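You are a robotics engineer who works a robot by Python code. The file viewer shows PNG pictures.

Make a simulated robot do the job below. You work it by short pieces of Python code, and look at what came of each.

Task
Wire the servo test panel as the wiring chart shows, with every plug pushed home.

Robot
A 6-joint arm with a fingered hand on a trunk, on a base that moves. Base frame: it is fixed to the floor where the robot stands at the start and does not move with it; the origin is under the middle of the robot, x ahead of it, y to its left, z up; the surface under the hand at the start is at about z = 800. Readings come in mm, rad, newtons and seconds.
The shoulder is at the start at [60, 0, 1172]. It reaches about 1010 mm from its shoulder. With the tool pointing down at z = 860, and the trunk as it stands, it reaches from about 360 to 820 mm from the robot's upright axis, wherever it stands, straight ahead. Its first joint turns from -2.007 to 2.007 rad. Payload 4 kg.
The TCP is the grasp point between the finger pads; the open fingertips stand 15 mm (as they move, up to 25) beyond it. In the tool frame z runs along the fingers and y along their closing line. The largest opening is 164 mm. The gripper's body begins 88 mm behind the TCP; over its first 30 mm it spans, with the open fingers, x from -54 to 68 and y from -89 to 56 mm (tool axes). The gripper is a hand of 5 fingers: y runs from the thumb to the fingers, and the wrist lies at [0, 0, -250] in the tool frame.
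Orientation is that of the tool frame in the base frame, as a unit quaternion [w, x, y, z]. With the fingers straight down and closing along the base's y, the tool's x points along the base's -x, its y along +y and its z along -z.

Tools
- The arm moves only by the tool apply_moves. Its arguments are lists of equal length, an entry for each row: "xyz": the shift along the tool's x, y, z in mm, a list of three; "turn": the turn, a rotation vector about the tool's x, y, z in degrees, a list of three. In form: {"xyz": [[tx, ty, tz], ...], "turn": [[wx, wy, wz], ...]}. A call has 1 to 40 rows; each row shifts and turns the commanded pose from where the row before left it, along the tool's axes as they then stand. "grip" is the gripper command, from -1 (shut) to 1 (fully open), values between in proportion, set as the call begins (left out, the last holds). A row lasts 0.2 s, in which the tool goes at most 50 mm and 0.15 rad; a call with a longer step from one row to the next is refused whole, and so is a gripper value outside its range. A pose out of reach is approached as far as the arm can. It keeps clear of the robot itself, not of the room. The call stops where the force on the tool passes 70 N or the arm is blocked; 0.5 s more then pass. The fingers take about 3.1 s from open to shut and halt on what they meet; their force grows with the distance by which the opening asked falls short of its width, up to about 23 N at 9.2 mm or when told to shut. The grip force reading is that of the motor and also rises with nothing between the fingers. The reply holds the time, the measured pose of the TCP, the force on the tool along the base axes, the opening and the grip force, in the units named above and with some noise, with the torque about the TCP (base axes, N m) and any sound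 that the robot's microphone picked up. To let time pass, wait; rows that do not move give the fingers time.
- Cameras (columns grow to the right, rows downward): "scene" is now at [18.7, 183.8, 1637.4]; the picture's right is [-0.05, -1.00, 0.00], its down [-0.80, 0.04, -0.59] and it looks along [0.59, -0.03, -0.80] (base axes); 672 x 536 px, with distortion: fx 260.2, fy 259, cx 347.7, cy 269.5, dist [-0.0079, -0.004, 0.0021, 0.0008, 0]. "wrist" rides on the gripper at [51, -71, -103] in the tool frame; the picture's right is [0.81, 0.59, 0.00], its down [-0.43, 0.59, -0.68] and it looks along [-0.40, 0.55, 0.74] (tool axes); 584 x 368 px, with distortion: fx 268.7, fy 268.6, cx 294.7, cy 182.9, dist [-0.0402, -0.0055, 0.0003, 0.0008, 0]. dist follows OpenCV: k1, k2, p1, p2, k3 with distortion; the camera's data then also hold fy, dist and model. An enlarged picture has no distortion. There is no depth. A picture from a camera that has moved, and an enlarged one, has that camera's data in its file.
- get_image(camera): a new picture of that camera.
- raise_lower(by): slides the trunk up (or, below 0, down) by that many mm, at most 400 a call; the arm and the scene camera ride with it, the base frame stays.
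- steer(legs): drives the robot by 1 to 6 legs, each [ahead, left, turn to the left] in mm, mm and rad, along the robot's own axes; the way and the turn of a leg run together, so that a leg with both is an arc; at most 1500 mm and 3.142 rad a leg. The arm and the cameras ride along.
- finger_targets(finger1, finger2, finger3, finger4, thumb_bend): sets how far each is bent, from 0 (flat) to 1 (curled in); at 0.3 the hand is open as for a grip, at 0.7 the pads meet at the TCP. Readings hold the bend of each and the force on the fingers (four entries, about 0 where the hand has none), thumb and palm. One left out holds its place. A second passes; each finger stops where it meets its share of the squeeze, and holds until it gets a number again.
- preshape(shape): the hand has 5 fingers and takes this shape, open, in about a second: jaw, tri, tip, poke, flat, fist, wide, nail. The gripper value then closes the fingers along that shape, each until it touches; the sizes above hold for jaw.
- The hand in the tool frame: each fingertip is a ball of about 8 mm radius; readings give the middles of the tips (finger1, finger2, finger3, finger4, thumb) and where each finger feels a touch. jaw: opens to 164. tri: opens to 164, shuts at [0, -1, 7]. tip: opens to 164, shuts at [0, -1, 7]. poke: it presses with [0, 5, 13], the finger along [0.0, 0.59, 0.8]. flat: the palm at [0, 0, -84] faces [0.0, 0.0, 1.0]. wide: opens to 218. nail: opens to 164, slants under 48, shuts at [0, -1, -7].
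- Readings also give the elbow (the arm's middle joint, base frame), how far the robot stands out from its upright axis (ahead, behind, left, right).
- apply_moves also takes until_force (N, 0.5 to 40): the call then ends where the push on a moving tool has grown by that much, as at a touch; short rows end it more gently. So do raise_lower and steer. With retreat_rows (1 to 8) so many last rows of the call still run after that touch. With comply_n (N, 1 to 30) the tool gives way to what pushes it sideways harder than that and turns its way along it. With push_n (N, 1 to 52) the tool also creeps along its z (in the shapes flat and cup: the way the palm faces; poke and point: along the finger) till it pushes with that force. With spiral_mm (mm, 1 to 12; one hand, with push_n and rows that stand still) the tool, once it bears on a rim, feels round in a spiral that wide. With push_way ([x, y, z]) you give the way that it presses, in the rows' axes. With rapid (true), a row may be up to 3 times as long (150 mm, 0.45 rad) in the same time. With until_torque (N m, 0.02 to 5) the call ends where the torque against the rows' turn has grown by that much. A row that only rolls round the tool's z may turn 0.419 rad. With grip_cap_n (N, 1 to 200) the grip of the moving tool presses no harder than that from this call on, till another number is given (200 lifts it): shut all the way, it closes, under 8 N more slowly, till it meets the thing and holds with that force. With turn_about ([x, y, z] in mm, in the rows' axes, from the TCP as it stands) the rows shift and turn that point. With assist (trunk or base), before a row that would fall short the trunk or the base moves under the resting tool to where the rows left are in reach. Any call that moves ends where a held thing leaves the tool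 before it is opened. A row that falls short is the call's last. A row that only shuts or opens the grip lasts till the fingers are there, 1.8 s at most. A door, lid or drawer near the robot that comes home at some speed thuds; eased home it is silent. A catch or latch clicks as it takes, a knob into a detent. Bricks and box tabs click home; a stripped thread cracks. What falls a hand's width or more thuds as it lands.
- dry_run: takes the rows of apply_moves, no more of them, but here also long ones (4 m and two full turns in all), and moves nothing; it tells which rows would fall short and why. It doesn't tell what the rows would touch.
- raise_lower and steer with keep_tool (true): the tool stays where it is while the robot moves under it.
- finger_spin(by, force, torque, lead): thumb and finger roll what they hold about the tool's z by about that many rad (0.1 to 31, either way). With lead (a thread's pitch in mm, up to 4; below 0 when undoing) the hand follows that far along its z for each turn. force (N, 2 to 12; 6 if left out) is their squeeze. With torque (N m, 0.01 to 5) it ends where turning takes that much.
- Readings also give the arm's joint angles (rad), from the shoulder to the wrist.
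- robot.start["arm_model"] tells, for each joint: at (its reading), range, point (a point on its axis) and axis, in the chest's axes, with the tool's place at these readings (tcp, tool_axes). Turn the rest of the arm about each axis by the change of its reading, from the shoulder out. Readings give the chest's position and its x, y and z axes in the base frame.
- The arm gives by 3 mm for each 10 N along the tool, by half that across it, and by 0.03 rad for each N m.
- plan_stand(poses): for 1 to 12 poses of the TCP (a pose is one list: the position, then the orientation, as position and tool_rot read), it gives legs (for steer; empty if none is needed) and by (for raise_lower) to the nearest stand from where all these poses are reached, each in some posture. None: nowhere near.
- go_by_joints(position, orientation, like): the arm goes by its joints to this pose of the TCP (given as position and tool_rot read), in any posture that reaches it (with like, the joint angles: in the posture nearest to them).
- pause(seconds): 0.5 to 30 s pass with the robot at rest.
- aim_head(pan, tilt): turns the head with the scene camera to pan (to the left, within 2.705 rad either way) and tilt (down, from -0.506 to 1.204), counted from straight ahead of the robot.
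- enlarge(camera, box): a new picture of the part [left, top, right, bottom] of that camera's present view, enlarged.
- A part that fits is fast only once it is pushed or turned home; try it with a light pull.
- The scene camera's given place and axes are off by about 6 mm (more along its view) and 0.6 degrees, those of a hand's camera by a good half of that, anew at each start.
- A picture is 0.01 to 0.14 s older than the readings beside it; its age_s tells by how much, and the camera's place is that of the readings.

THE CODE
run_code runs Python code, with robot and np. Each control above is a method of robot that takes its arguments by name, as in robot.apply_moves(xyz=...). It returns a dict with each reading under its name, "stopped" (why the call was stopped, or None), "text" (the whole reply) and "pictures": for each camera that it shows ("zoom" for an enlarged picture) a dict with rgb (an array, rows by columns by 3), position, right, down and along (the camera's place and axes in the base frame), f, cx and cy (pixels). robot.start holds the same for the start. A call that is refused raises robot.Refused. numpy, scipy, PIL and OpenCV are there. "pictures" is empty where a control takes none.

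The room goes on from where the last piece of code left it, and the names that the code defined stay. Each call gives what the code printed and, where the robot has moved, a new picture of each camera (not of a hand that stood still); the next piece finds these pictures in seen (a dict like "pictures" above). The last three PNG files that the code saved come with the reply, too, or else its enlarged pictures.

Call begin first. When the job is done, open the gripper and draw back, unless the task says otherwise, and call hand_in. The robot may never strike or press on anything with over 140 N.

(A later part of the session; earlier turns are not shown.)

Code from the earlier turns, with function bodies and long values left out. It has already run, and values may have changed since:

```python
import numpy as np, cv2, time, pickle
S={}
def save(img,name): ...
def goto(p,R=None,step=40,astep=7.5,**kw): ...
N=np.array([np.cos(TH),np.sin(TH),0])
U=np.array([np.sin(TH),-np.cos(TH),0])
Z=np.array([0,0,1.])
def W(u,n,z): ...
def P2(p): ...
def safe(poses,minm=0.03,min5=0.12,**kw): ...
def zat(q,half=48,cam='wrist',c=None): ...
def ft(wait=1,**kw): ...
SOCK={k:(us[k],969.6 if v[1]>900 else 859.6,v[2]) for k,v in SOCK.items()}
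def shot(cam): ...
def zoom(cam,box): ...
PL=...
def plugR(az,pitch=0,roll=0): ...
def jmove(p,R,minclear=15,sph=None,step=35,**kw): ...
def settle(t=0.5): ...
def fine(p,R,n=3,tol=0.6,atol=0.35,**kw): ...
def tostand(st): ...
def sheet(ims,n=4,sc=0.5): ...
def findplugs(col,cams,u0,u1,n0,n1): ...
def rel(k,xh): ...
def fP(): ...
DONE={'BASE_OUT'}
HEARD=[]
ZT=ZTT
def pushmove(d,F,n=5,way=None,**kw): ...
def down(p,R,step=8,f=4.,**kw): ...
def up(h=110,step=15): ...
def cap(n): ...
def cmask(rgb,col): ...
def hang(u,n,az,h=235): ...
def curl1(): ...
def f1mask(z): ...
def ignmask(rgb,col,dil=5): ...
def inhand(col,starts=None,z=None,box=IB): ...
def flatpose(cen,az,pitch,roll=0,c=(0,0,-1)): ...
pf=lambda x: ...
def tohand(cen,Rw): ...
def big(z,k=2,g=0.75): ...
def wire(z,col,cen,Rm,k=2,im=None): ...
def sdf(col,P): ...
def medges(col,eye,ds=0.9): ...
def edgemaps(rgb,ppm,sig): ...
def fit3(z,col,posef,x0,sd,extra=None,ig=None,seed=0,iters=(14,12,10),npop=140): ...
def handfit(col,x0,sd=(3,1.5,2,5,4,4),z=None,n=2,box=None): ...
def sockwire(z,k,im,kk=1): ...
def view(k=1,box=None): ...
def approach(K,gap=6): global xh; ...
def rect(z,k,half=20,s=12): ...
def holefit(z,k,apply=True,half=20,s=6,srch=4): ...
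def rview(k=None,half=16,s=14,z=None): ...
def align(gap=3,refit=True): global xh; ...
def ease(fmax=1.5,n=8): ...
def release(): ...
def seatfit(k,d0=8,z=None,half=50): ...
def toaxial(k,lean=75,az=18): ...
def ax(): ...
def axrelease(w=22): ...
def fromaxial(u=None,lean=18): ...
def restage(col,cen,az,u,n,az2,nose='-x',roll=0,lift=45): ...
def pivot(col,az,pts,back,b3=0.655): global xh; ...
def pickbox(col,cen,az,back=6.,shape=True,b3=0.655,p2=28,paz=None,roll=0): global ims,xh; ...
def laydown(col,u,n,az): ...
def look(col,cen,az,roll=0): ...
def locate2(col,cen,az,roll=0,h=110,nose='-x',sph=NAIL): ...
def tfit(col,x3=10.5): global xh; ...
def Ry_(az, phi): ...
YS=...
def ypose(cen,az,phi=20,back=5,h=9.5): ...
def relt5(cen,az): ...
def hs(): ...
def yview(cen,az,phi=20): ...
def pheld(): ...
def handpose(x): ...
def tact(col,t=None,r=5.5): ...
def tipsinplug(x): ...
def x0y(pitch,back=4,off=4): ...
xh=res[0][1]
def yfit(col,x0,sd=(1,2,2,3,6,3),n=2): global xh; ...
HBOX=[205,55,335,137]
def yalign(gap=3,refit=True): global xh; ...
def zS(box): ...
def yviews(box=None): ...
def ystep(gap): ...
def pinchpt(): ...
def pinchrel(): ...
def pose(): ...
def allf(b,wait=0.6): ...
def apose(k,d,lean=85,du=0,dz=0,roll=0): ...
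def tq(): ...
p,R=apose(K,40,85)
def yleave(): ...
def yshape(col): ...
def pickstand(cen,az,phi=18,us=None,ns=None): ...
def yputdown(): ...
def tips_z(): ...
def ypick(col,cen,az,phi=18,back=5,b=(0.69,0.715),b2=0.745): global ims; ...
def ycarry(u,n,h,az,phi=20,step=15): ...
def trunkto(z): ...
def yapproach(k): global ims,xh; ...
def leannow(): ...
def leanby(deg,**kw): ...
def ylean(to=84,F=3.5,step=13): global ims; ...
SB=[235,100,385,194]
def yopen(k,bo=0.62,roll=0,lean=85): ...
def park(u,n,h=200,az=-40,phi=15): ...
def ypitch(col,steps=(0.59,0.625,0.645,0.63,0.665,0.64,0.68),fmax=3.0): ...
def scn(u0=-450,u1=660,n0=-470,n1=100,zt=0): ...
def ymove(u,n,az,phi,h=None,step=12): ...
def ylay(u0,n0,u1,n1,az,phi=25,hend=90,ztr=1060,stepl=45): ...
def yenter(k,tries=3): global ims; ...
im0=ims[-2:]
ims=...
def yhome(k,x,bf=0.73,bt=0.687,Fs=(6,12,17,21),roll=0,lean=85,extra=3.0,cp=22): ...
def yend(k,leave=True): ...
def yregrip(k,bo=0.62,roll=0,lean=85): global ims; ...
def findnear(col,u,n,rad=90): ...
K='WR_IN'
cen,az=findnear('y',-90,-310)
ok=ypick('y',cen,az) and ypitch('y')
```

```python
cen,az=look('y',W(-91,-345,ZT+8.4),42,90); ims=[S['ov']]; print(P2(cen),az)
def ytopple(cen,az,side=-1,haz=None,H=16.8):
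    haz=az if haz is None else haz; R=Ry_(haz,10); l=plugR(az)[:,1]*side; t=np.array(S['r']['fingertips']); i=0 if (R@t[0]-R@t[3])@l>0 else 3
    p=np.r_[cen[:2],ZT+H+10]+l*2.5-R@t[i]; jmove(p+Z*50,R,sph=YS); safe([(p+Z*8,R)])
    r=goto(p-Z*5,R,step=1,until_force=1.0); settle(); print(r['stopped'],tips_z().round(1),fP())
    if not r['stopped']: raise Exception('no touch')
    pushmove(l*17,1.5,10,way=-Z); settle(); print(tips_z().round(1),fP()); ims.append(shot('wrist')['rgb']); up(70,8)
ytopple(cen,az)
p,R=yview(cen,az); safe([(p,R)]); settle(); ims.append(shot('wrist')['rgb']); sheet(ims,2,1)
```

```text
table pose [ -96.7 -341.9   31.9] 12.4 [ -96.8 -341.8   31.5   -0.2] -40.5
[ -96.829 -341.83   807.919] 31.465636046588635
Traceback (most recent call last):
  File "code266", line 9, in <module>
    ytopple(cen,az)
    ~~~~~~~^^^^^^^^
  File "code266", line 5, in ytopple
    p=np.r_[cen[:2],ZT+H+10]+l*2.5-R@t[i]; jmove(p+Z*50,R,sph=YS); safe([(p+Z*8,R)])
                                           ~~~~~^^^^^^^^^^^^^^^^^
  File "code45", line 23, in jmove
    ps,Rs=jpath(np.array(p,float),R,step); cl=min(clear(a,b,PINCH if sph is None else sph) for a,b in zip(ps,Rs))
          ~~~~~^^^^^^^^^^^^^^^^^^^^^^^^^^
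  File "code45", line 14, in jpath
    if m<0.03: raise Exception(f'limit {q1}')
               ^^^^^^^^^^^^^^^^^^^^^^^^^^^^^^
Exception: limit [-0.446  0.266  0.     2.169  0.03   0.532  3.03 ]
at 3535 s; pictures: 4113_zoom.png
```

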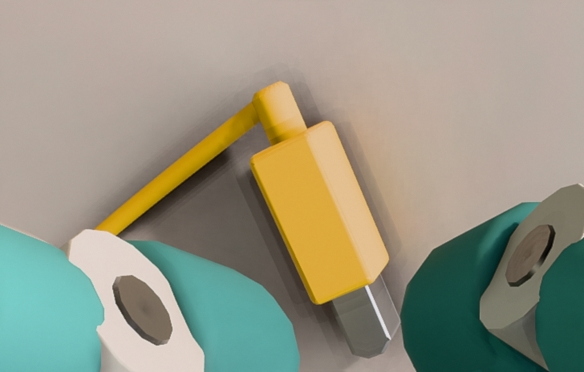

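```python
ytopple(cen,az,haz=az+180)
p,R=yview(cen-plugR(az)[:,1]*15,az+180); safe([(p,R)]); settle(); ims.append(shot('wrist')['rgb']); sheet(ims,2,1)
```

```text
stopped in row 10: the force on the tool changed by as much as was asked; the commanded pose now lies on the row's line, as far along as the tool got [28.8 37.1 36.6 27.1 45.2] [ 0.3  0.8 -0.1]
[26.7 35.  34.5 24.9 43.1] [-0.2 -0.1 -0.1]
at 3547 s; pictures: scene, wrist, a.png
```

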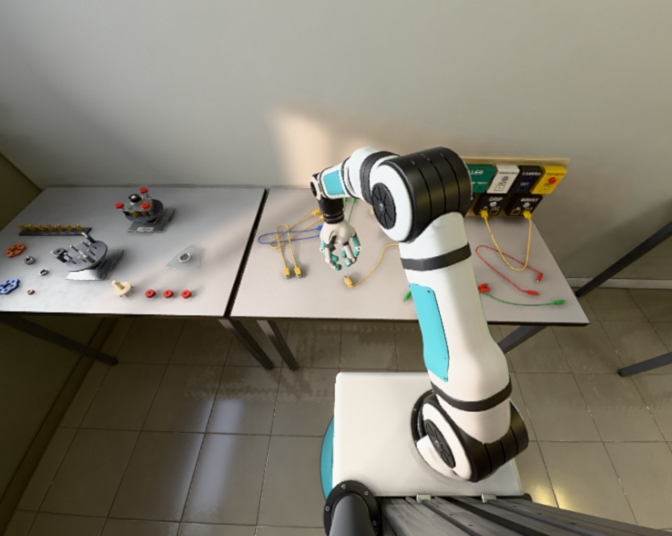

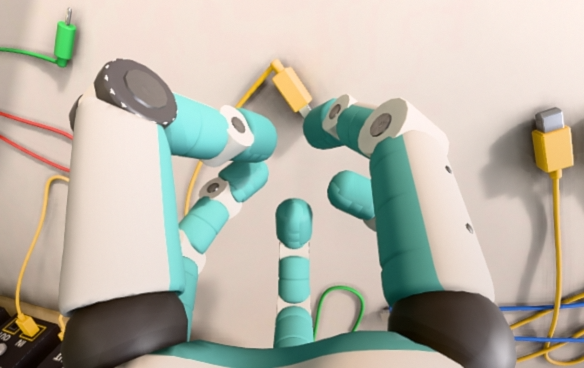

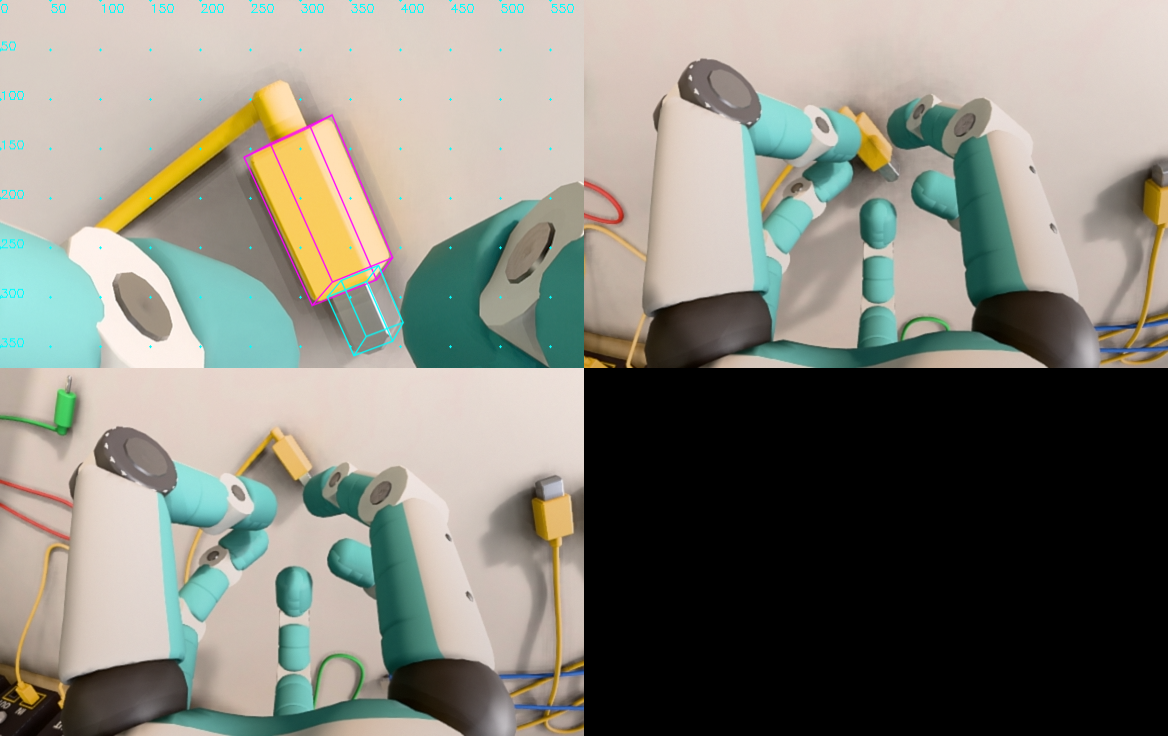

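```python
cen,az=look('y',cen,az,90); ims=[S['ov']]
def ytopple(cen,az,side=-1,haz=None,H=16.8,off=-2.0,F=3):
    haz=az if haz is None else haz; R=Ry_(haz,5); l=plugR(az)[:,1]*side; t=np.array(S['r']['fingertips']); i=0 if (R@t[0]-R@t[3])@l>0 else 3
    p=np.r_[cen[:2],ZT+H+10]+l*off-R@t[i]; jmove(p+Z*50,R,sph=YS); safe([(p+Z*8,R)]); fine(p+Z*5,R,n=2)
    r=goto(p-Z*5,R,step=1,until_force=1.5); settle(); print(r['stopped'],tips_z().round(1),fP(),hs())
    if not r['stopped']: raise Exception('no touch')
    pushmove(Z*0,F,4,way=-Z); ims.append(zoom('wrist',[200,85,360,186])['rgb'])
    for j in range(3):
        pushmove(l*6,F,6,way=-Z); settle(); print(tips_z().round(1),fP()); ims.append(zoom('wrist',[200,85,360,186])['rgb'])
    up(70,8)
ytopple(cen,az,haz=az+180)
p,R=yview(cen-plugR(az)[:,1]*15,az+180); safe([(p,R)]); settle(); ims.append(shot('wrist')['rgb']); sheet(ims,3,0.75)
```

```text
table pose [ -94.1 -341.6   33.6] 11.3 [ -94.3 -341.5   33.6   -0.1] -40.4
stopped in row 8: the force on the tool changed by as much as was asked; the commanded pose now lies on the row's line, as far along as the tool got [28.1 38.8 38.4 26.5 43.2] [ 0.3  1.8 -0. ] b[0.63, 0.66, 0.66, 0.63, 0.52] f[0.0, 0.1, 0.0, 1.0, 0.0] tips[[21.4, -7.1, 5.8], [15.1, 21.1, -7.5], [-14.8, 20.9, -7.0], [-21.2, -7.2, 7.6], [0.2, -26.0, -7.6]] touch[None, None, None, [0.5, 5.5, 8.1], None]
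[25.3 36.  35.6 25.  40.4] [-0.2  1.2  0.3]
[19.8 30.5 30.1 19.8 34.9] [ 0.2 -0.2 -0.2]
[12.9 23.6 23.2 12.9 28. ] [-0.7  0.   0.2]
at 3566 s; pictures: scene, wrist, a.png
```

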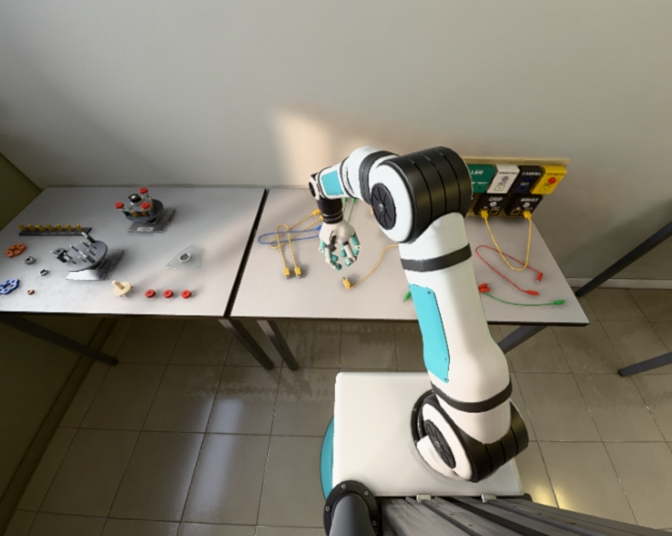

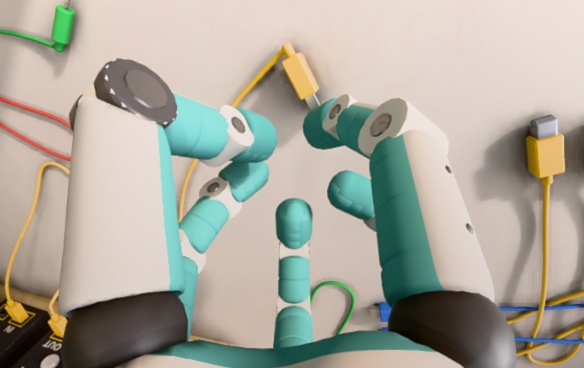

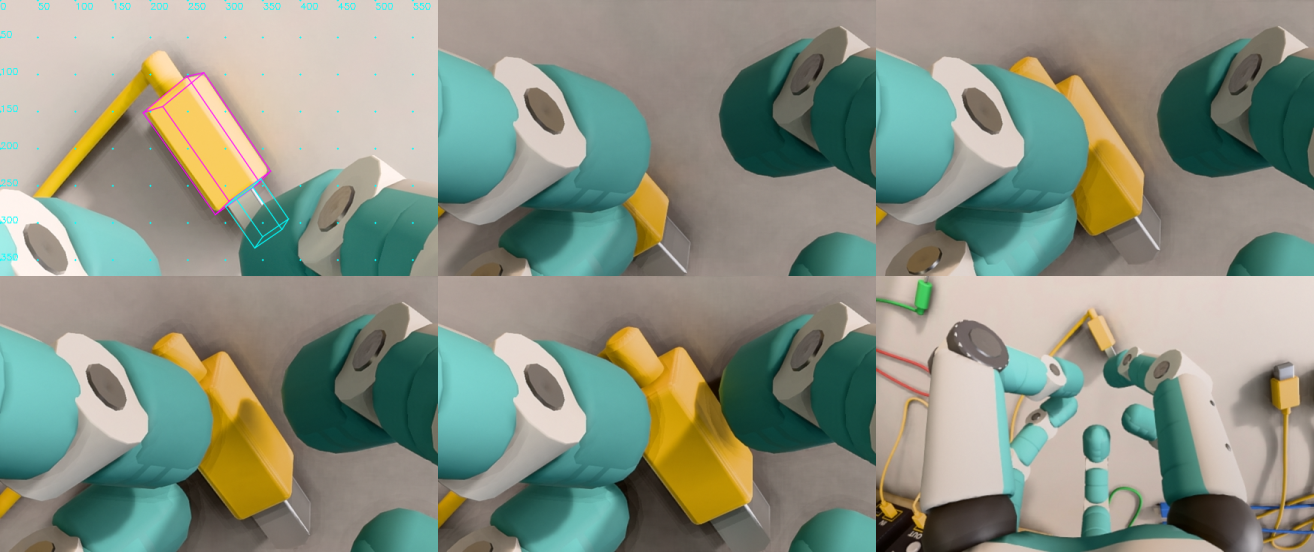

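```python
cen,az=look('y',cen,az,90); ims=[S['ov']]
def ytopple(cen,az,side=-1,haz=None,Wd=13,h=12.5):
    haz=az if haz is None else haz; R=Ry_(haz,5); l=plugR(az)[:,1]*side; t=np.array(S['r']['fingertips']); i=3 if (R@t[0]-R@t[3])@l>0 else 0
    p=np.r_[cen[:2],ZT+h]-l*(Wd/2+5.3)-R@t[i]; jmove(p+Z*50-l*5,R,sph=YS); down(p-l*4,R); fine(p-l*3,R,n=2); ims.append(zoom('wrist',[200,85,360,186])['rgb'])
    goto(p+l*0.5,step=1.5); goto(p+l*8+Z*7,step=1.5); ims.append(zoom('wrist',[200,85,360,186])['rgb']); goto(p+l*17+Z*12,step=1.5); settle(); ims.append(zoom('wrist',[200,85,360,186])['rgb']); print(fP())
    up(70,8)
ytopple(cen,az,haz=az+180)
p,R=yview(cen-plugR(az)[:,1]*22,az+180); safe([(p,R)]); settle(); ims.append(shot('wrist')['rgb']); sheet(ims,3,0.75)
```

```text
table pose [-102.5 -348.1   28.7] 12.2 [-102.7 -348.    28.7   -0.3] -41.8
[-0.1  0.2 -0.2]
at 3581 s; pictures: scene, wrist, a.png
```

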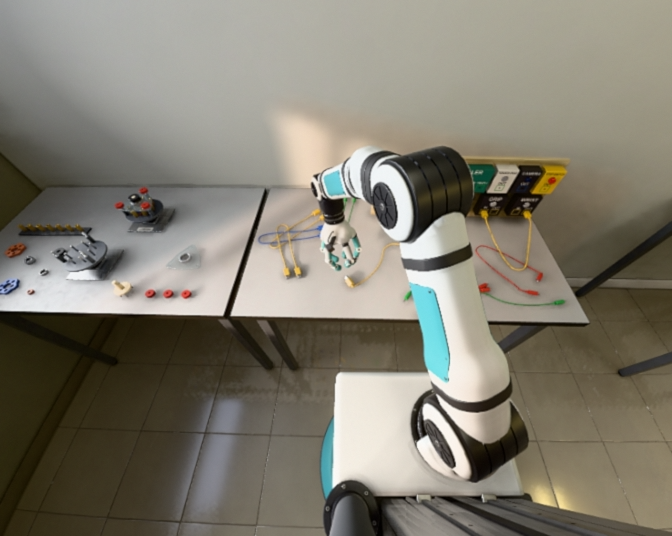

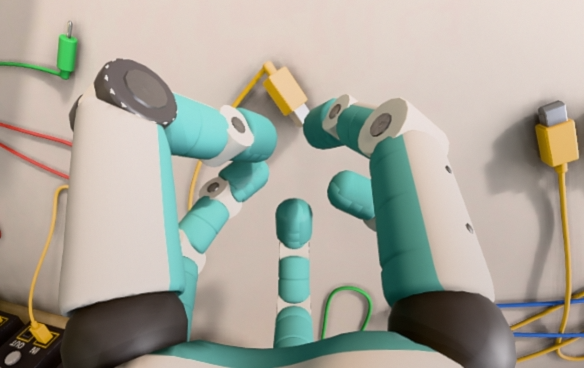

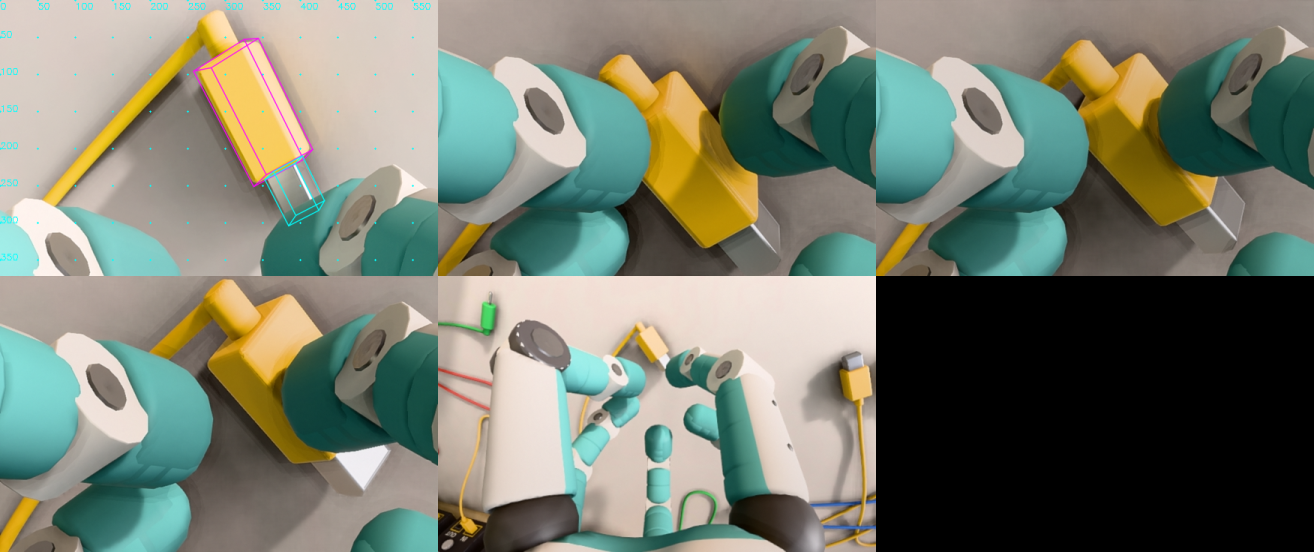

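```python
cen,az=look('y',cen-plugR(az)[:,1]*15,az); print(P2(cen),az); im0=S['ov']
up(50); tostand(pickstand(cen,az,us=[-150,-220]))
ok=ypick('y',cen,az) and ypitch('y')
if ok: print(hs()); ims.append(yfit('y',x0y(40,5,4)))
sheet([im0]+ims,3,0.75)
```

```text
table pose [ -90.9 -342.7   31.2] 28.1 [ -90.7 -342.7   30.3    0.3] -12.8
[ -90.706 -342.739  806.496] 30.29345616520253
(np.float64(0.15), (-150, np.float64(-833.2278054488675), 0, 1020), array([0.29, 0.18, 0.  , 2.35, 0.54, 0.45, 1.85]))
table pose [ -93.6 -342.2   31.1] 49.4 [ -92.9 -341.8   30.7    0.2] -16.8
pre [[-3.4, -18.9, 14.8], [-3.3, 14.4, 15.8]] [0.0, 0.0, 0.0, 0.1, 0.1, 0.1]
down [[-5.0, -19.7, 10.7], [-34.3, -16.5, 15.4], [-34.0, 13.4, 14.9], [-4.2, 14.9, 10.3], [10.6, -1.5, 29.5]] [0.  0.6 0.2] [0.2, 0.0, 0.0, 0.1, 0.1, 0.1]
hover [10.2 14.9 14.4  9.8 29. ] [-0.3 -0.   0.1]
shut [[-3.9, -12.8, 10.5], [-5.4, 10.6, 11.3]] [-0.8  5.9 -0.1] [6.5, 0.0, 0.1, 8.7, 0.0, 0.1]
shut [[-5.9, -12.8, 11.0], [-6.7, 11.4, 11.3]] [-0.9  5.4  0.4] [7.6, 0.0, 0.0, 10.1, 0.0, 0.1]
up [ 0.  -0.2  0.3] b[0.67, 0.66, 0.66, 0.67, 0.52] f[5.4, 0.1, 0.0, 5.4, 0.0] tips[[12.4, -0.5, 8.2], [15.1, 21.1, -7.5], [-14.8, 20.9, -7.0], [-11.8, -1.2, 8.1], [0.2, -26.0, -7.6]] touch[[-5.7, -0.9, -0.3], None, None, [5.1, 0.7, 1.3], None]
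b[0.68, 0.66, 0.66, 0.67, 0.52] f[7.5, 0.0, 0.0, 7.5, 0.0] tips[[11.4, -1.7, 7.6], [15.1, 21.1, -7.5], [-14.8, 20.9, -7.0], [-11.9, -1.5, 8.1], [0.2, -26.0, -7.6]] touch[[-5.6, -0.3, 0.1], None, None, [5.0, -0.2, 0.6], None]
0.59 [7.5, 0.0, 0.1, 7.4, 0.3, 0.0] [0.4, -29.0, 5.7]
0.625 [7.1, 0.0, 0.0, 7.1, 3.5, 0.1] [0.0, -22.7, 8.2]
0.645 [7.2, 0.1, 0.0, 7.3, 5.9, 0.1] [-0.3, -20.5, 6.5]
0.63 [8.0, 0.0, 0.0, 8.0, 4.2, 0.0] [0.4, -19.9, 5.8]
0.665 [6.7, 0.1, 0.1, 6.6, 2.9, 0.0] [-0.2, -13.0, 7.3]
0.64 [6.9, 0.0, 0.0, 6.8, 0.0, 0.1] [-0.4, -20.7, 6.5]
0.68 [6.6, 0.0, 0.1, 6.6, 4.2, 0.0] [-0.5, -11.7, 7.2]
b[0.7, 0.66, 0.66, 0.68, 0.69] f[6.6, 0.0, 0.1, 6.6, 4.2] tips[[10.0, 1.7, 5.9], [15.1, 21.1, -7.5], [-14.8, 20.9, -7.0], [-11.8, 2.2, 7.0], [-0.5, -11.7, 7.2]] touch[[-4.3, 0.1, 0.4], None, None, [5.0, -1.2, 0.1], [0.8, 5.9, 3.1]]
xh [-1.8  7.5 14.   1.2 28.7 -3.5] 12.4 [[-1.5, 7.4, 14.6, 0.4, 22.5, -3.4]] [[1.0, -12.4, 9.2], [-22.6, -17.1, 11.3], [-21.5, 12.7, 12.8], [1.5, 9.5, 9.3], [13.6, -2.5, 15.1]]
at 3625 s; pictures: scene, wrist, a.png
```

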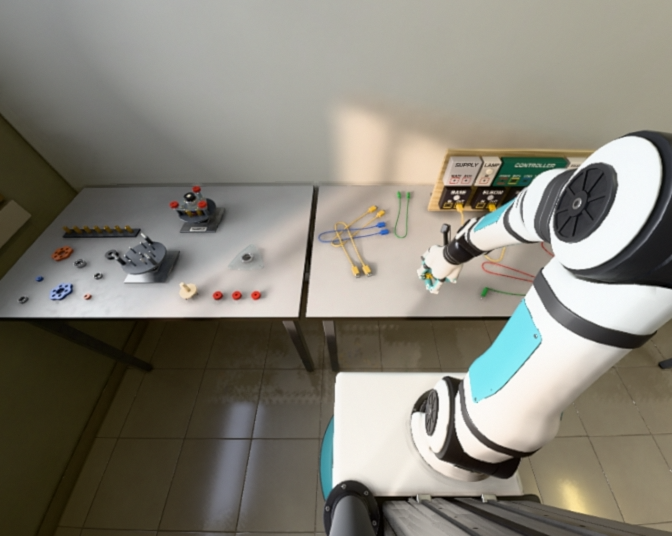

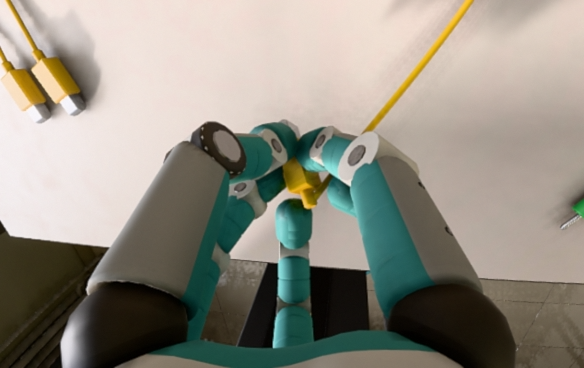

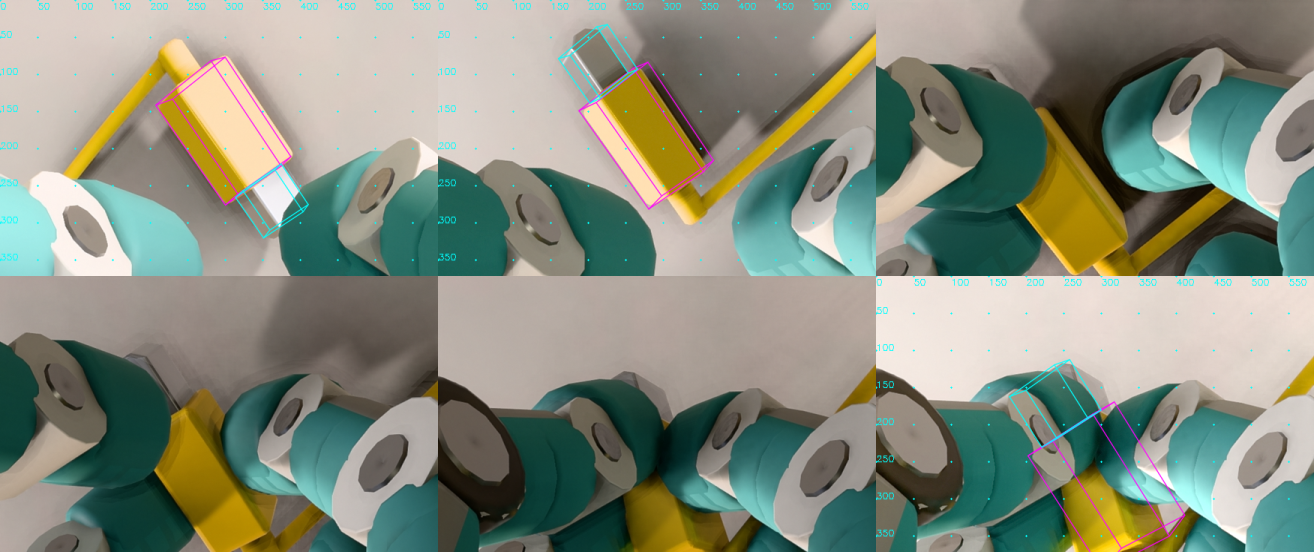

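```python
ft(thumb_bend=0.60,wait=0.5); print(hs())
ycarry(-100,-340,50,135,25); ims=[shot('wrist')['rgb']]
ycarry(-120,-360,45,135,30); ims.append(shot('wrist')['rgb'])
yputdown(); yshape('y'); ims.append(shot('wrist')['rgb']); sheet(ims,2,1)
```

```text
b[0.69, 0.66, 0.66, 0.68, 0.59] f[6.8, 0.0, 0.1, 6.8, 0.0] tips[[10.4, -0.8, 6.9], [15.1, 21.1, -7.5], [-14.8, 20.9, -7.0], [-11.3, -0.7, 8.3], [-0.2, -30.0, 6.3]] touch[[-4.7, 1.2, -0.1], None, None, [4.1, -0.2, -0.5], None]
carry [ -99. -341.  850.] [0.1 0.2 0.3] [6.9, 0.1, 0.1, 6.8, 0.0, 0.0] [0.232, 0.52, 0.0, 1.852, 0.246, 1.159, 0.408]
carry [-120. -360.  843.] [ 0.4 -0.5  0.1] [6.9, 0.0, 0.0, 6.7, 0.1, 0.1] [0.218, 0.534, 0.0, 1.88, 0.286, 1.194, 0.387]
stopped in row 10: the force on the tool changed by as much as was asked; the commanded pose now lies on the row's line, as far along as the tool got 21.899999999999977
b[0.6, 0.66, 0.66, 0.6, 0.56] f[0.0, 0.1, 0.1, 0.0, 0.0] tips[[26.7, -9.3, 6.6], [15.1, 21.1, -7.5], [-14.8, 20.9, -7.0], [-26.8, -8.8, 7.3], [0.4, -37.2, 6.8]] touch[None, None, None, None, None]
b[0.63, 0.67, 0.67, 0.63, 0.53] f[0.0, 0.0, 0.0, 0.1, 0.1] tips[[21.1, -6.6, 5.9], [14.7, 20.6, -6.4], [-14.9, 20.4, -8.1], [-22.1, -7.1, 6.4], [0.1, -25.7, -7.7]] touch[None, None, None, None, None]
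at 3654 s; pictures: scene, wrist, a.png
```

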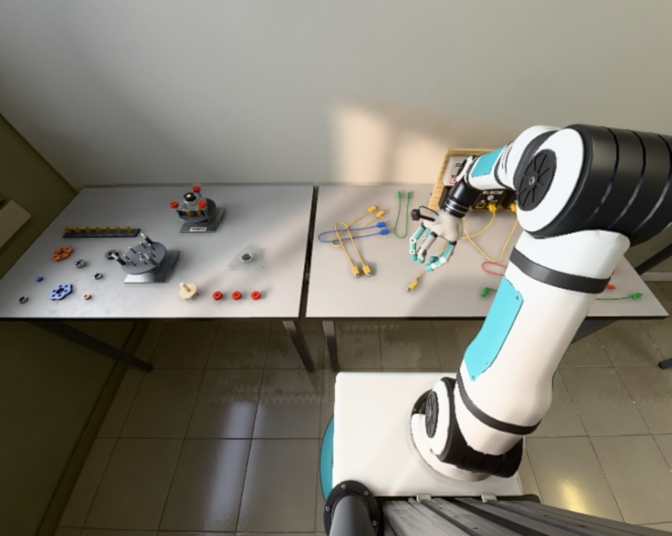

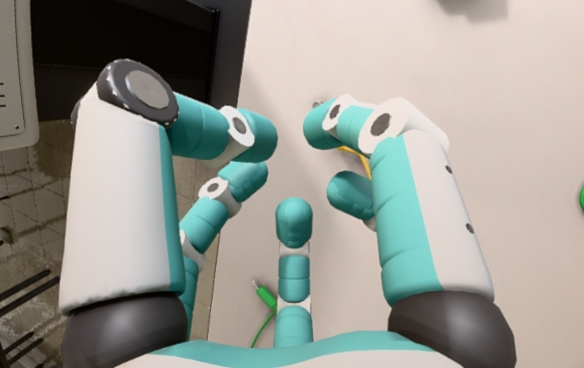

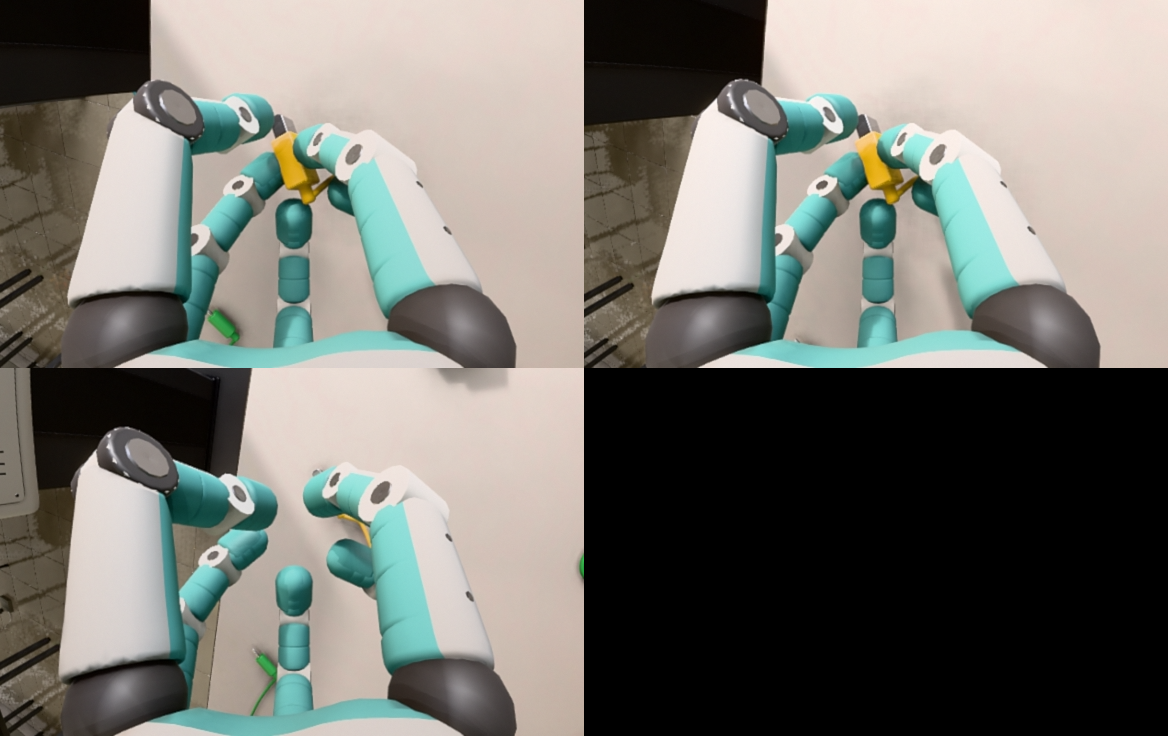

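```python
cen=W(-125,-365,ZT+7); p,R=yview(cen,135); safe([(p+Z*15,R)]); settle(); z=zat(cen,80); save(big(z,2),'a.png')
```

```text
at 3656 s; pictures: scene, wrist, a.png
```

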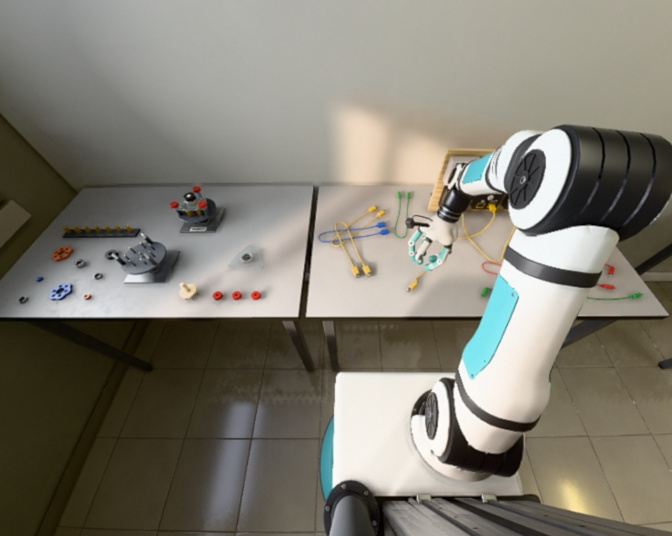

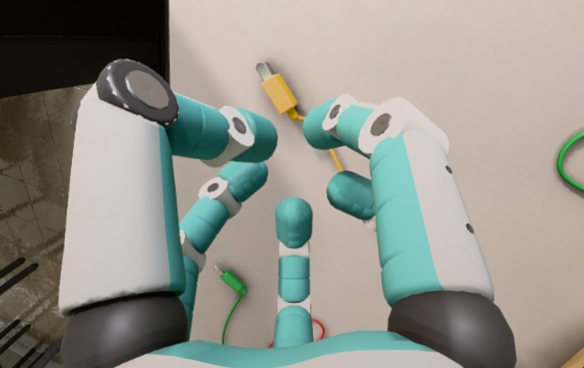

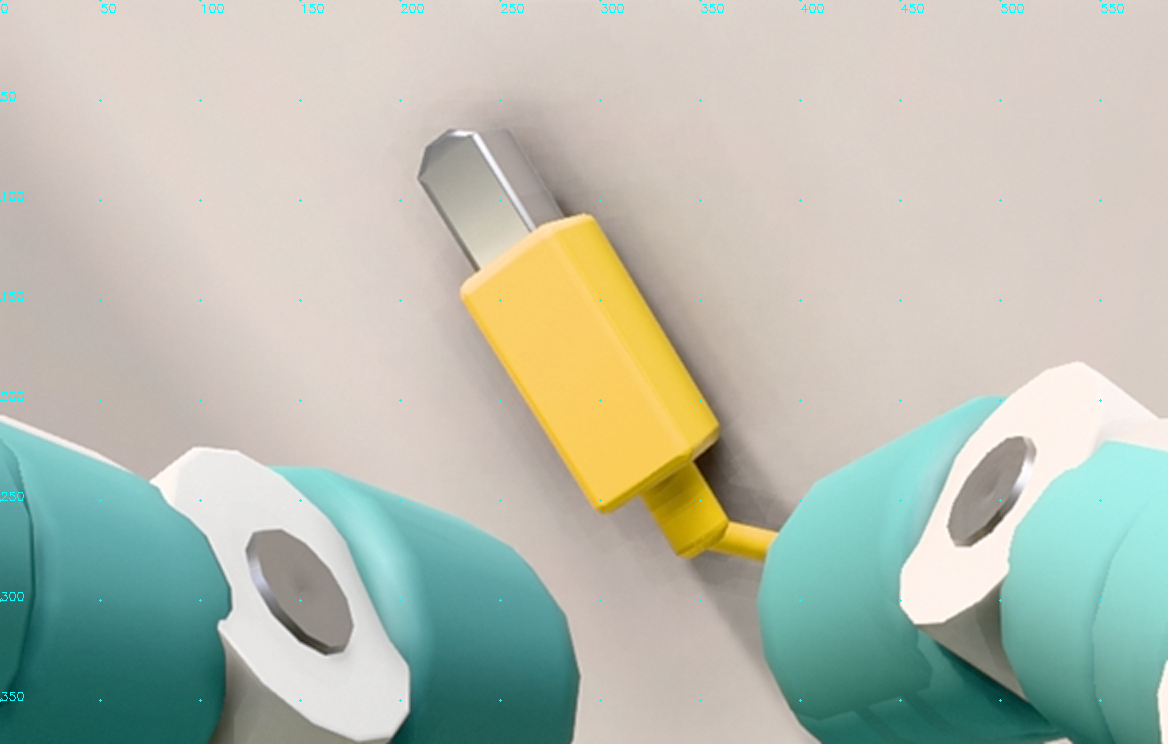

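```python
cen,az=look('y',W(-132,-372,ZT+8.4),135,90); ims=[S['ov']]
ytopple(cen,az,side=1)
c2=cen+plugR(az)[:,1]*16; p,R=yview(c2,az); safe([(p,R)]); settle(); ims.append(zat(c2,70)['rgb']); sheet(ims,3,0.75)
```

```text
table pose [-126.9 -364.   134.5] 8.4 [-126.9 -364.2  134.7   -0.3] -44.6
[0.  0.  0.4]
at 3670 s; pictures: scene, wrist, a.png
```

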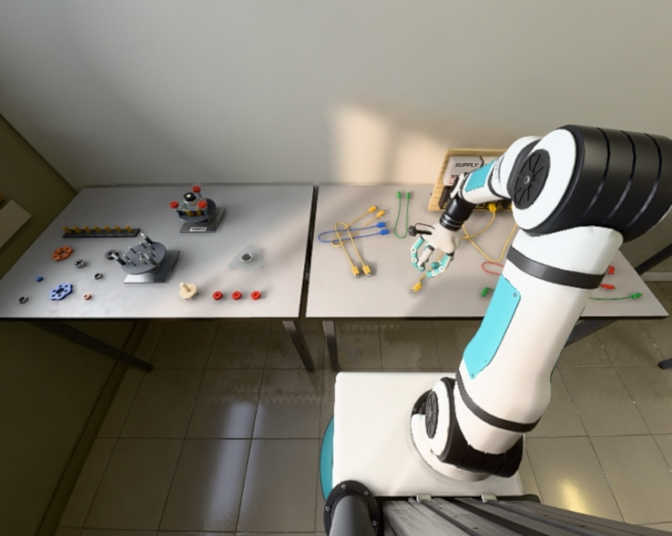

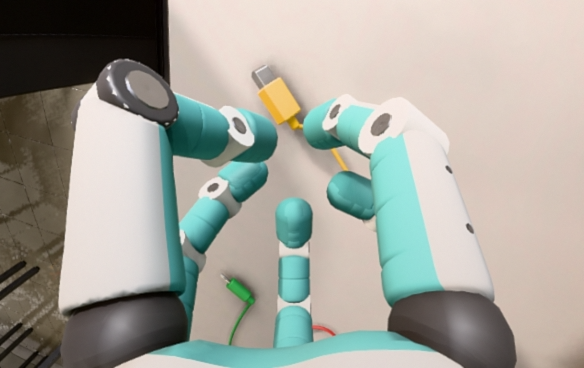

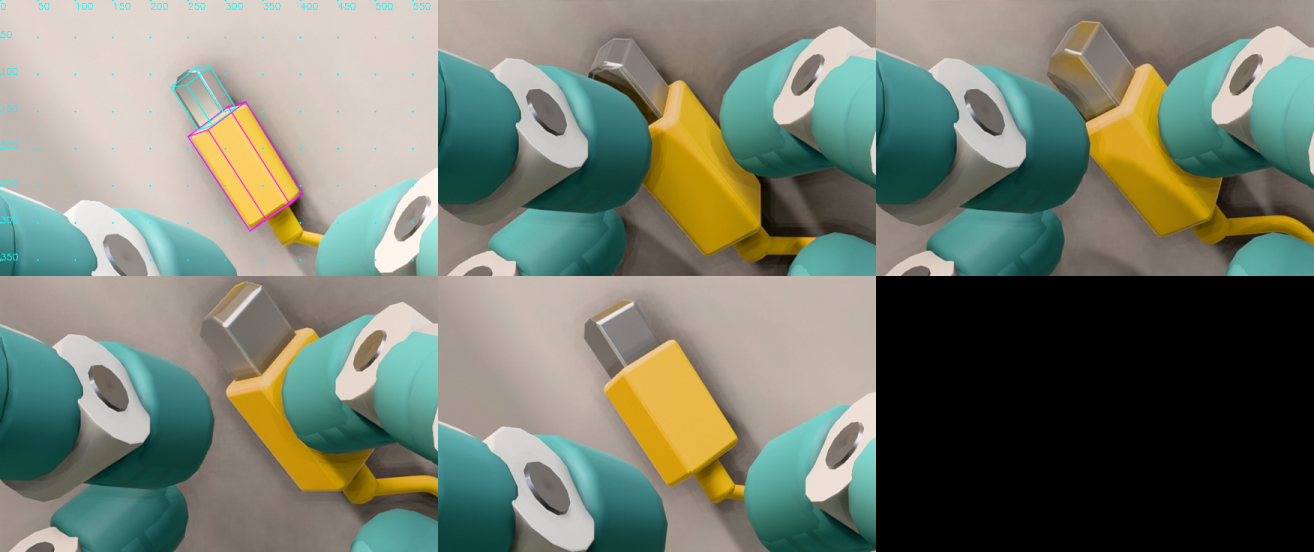

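```python
z=zat(c2,70); pf=lambda x:(W(x[0],x[1],ZT+(8.4*abs(np.sin(np.radians(x[3])))+6.5*abs(np.cos(np.radians(x[3]))))),plugR(x[2],0,x[3]))
res=sorted([fit3(z,'y',pf,np.r_[P2(cen+plugR(az)[:,1]*8)[:2],az,r0],[3,3,5,15],None,ignmask(z['rgb'],'y',7),iters=(8,8,6),npop=80) for r0 in(-45,45)],key=lambda r:r[1]); print([(a.round(1),round(b,1)) for a,b in res])
x=res[0][0]; c3,Rm=pf(x); ims=[wire(z,'y',c3,Rm,k=1)]; az=x[2]
R=Ry_(az,5); l=plugR(az)[:,1]; t=np.array(S['r']['fingertips']); p=np.r_[c3[:2],ZT+22]-R@t[0]
safe([(p-l*16+Z*30,R)]); down(p-l*16,R); goto(p-l*2,step=1.5); ims.append(zoom('wrist',[200,85,360,186])['rgb']); r=goto(p+l*8-Z*1,step=1.5,until_force=2); settle(); print(fP(),r['stopped']); ims.append(zoom('wrist',[200,85,360,186])['rgb'])
up(70,8); c2=c3+l*9; p,R=yview(c2,az); safe([(p,R)]); settle(); ims.append(zat(c2,70)['rgb']); sheet(ims,2,1)
```

```text
[(array([-117.3, -372.1,  134.2,   47. ]), np.float64(-55.8)), (array([-117.3, -372.5,  134.7,  -31.8]), np.float64(-43.3))]
[-0.1  0.6  0.6] stopped in row 5: the force on the tool changed by as much as was asked; the commanded pose now lies on the row's line, as far along as the tool got
at 3681 s; pictures: scene, wrist, a.png
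```

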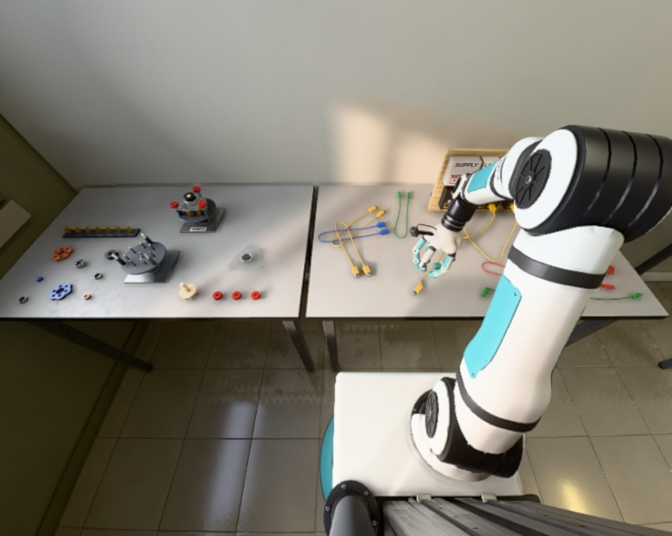

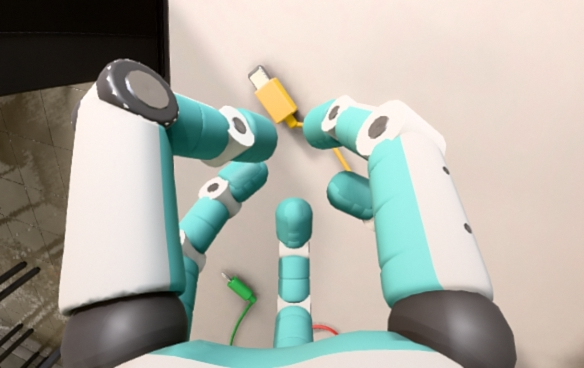

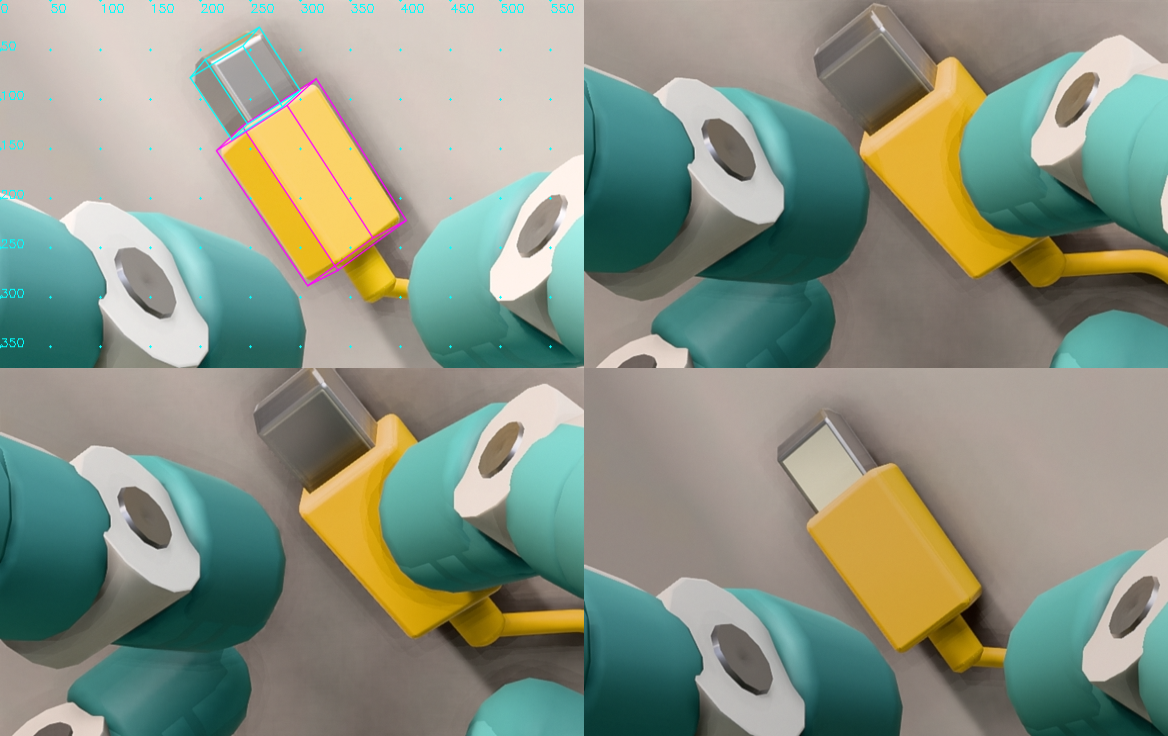

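```python
def rollfit(col,c,az,r0s=(0,)):
    z=zat(c,70); pf=lambda x:(W(x[0],x[1],ZT+(8.4*abs(np.sin(np.radians(x[3])))+6.5*abs(np.cos(np.radians(x[3]))))),plugR(x[2],0,x[3]))
    res=sorted([fit3(z,col,pf,np.r_[P2(c)[:2],az,r0],[3,3,5,15],None,ignmask(z['rgb'],col,7),iters=(8,8,6),npop=80) for r0 in r0s],key=lambda r:r[1]); print([(a.round(1),round(b,1)) for a,b in res])
    x=res[0][0]; S['ov']=wire(z,col,*pf(x),k=1); return pf(x)[0],x[2],x[3]
cen,az,ro=rollfit('y',c2,az,(0,15)); ims=[S['ov']]
if abs(ro)<13:
    ok=ypick('y',cen,az)
    if ok:
        ycarry(-95,-370,42,195,15); ims.append(shot('wrist')['rgb']); ok=ypitch('y')
    if ok: print(hs()); ims.append(yfit('y',x0y(40,5,4)))
sheet(ims,3,0.75)
```

```text
[(array([-110.4, -376.3,  136.8,    1.6]), np.float64(-46.3)), (array([-110.4, -376.3,  136.8,    1.7]), np.float64(-46.1))]
table pose [-110.4 -376.4  136.7] 9.6 [-110.6 -376.7  136.7    0.1] -44.4
pre [[-6.4, -15.5, 12.5], [-5.8, 20.1, 13.0]] [0.1, 0.0, 0.0, 0.0, 0.0, 0.0]
down [[-6.1, -16.6, 11.6], [-34.1, -14.0, 14.7], [-34.0, 15.7, 15.9], [-3.6, 17.0, 11.3], [9.6, 0.4, 30.3]] [-0.5  1.6  0.1] [2.2, 0.1, 0.0, 0.0, 0.1, 0.1]
hover [10.7 15.  16.2 11.6 30.6] [ 0.   0.3 -0. ]
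shut [[-7.8, -13.3, 10.3], [-8.9, 15.7, 10.4]] [-0.6  7.2 -0.7] [11.6, 0.0, 0.0, 10.8, 0.1, 0.0]
shut [[-8.7, -14.3, 10.4], [-8.5, 15.6, 10.5]] [-1.3  7.3 -1. ] [9.7, 0.0, 0.1, 10.1, 0.0, 0.1]
up [ 0.2 -0.3  0.1] b[0.66, 0.67, 0.67, 0.66, 0.52] f[6.8, 0.0, 0.0, 6.7, 0.0] tips[[14.5, -1.8, 8.7], [14.7, 20.6, -6.4], [-15.0, 20.3, -7.6], [-13.6, -2.1, 8.8], [0.1, -25.7, -7.7]] touch[[-6.9, -0.3, 0.4], None, None, [4.8, 0.5, -0.1], None]
b[0.66, 0.67, 0.67, 0.66, 0.52] f[8.0, 0.0, 0.0, 8.1, 0.0] tips[[14.5, -1.8, 8.7], [14.7, 20.6, -6.4], [-15.0, 20.3, -7.6], [-13.6, -2.1, 8.8], [0.1, -25.7, -7.7]] touch[[-6.9, -0.3, 0.0], None, None, [4.7, 0.0, 0.2], None]
carry [ -94. -370.  842.] [ 0.3 -0.3  0. ] [8.0, 0.0, 0.1, 7.9, 0.0, 0.1] [0.068, 0.396, 0.0, 2.037, -0.106, 0.96, -0.265]
0.59 [8.0, 0.0, 0.1, 8.0, 0.0, 0.0] [0.0, -31.5, 5.9]
0.625 [8.0, 0.0, 0.0, 8.1, 0.1, 0.1] [0.3, -25.0, 6.0]
0.645 [7.6, 0.0, 0.1, 7.4, 1.6, 0.0] [-0.2, -19.0, 7.1]
0.63 [7.7, 0.0, 0.1, 7.6, 0.4, 0.0] [-0.1, -24.0, 6.8]
0.665 [8.6, 0.1, 0.0, 8.5, 7.7, 0.0] [0.2, -14.4, 6.9]
0.64 [7.7, 0.1, 0.0, 7.9, 0.0, 0.1] [-0.8, -22.1, 6.9]
0.68 [7.3, 0.0, 0.0, 7.3, 4.3, 0.1] [-0.1, -8.3, 6.9]
b[0.66, 0.67, 0.67, 0.66, 0.7] f[7.3, 0.0, 0.0, 7.3, 4.3] tips[[13.3, 1.3, 7.7], [14.7, 20.6, -6.4], [-15.0, 20.3, -7.6], [-14.3, 1.5, 9.2], [-0.1, -8.3, 6.9]] touch[[-4.2, -0.6, 1.5], None, None, [6.2, 0.5, 0.4], [1.0, 3.1, 5.8]]
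xh [ 0.1  1.  17.3 -0.2 42.3 -5.8] -19.5 [[0.1, 1.0, 17.3, -0.2, 42.3, -5.8]] [[-6.6, -13.9, 5.6], [-30.4, -15.1, 2.9], [-31.1, 14.4, 7.0], [-5.9, 13.7, 7.1], [-0.1, -1.2, 14.0]]
at 3715 s; pictures: scene, wrist, a.png
```

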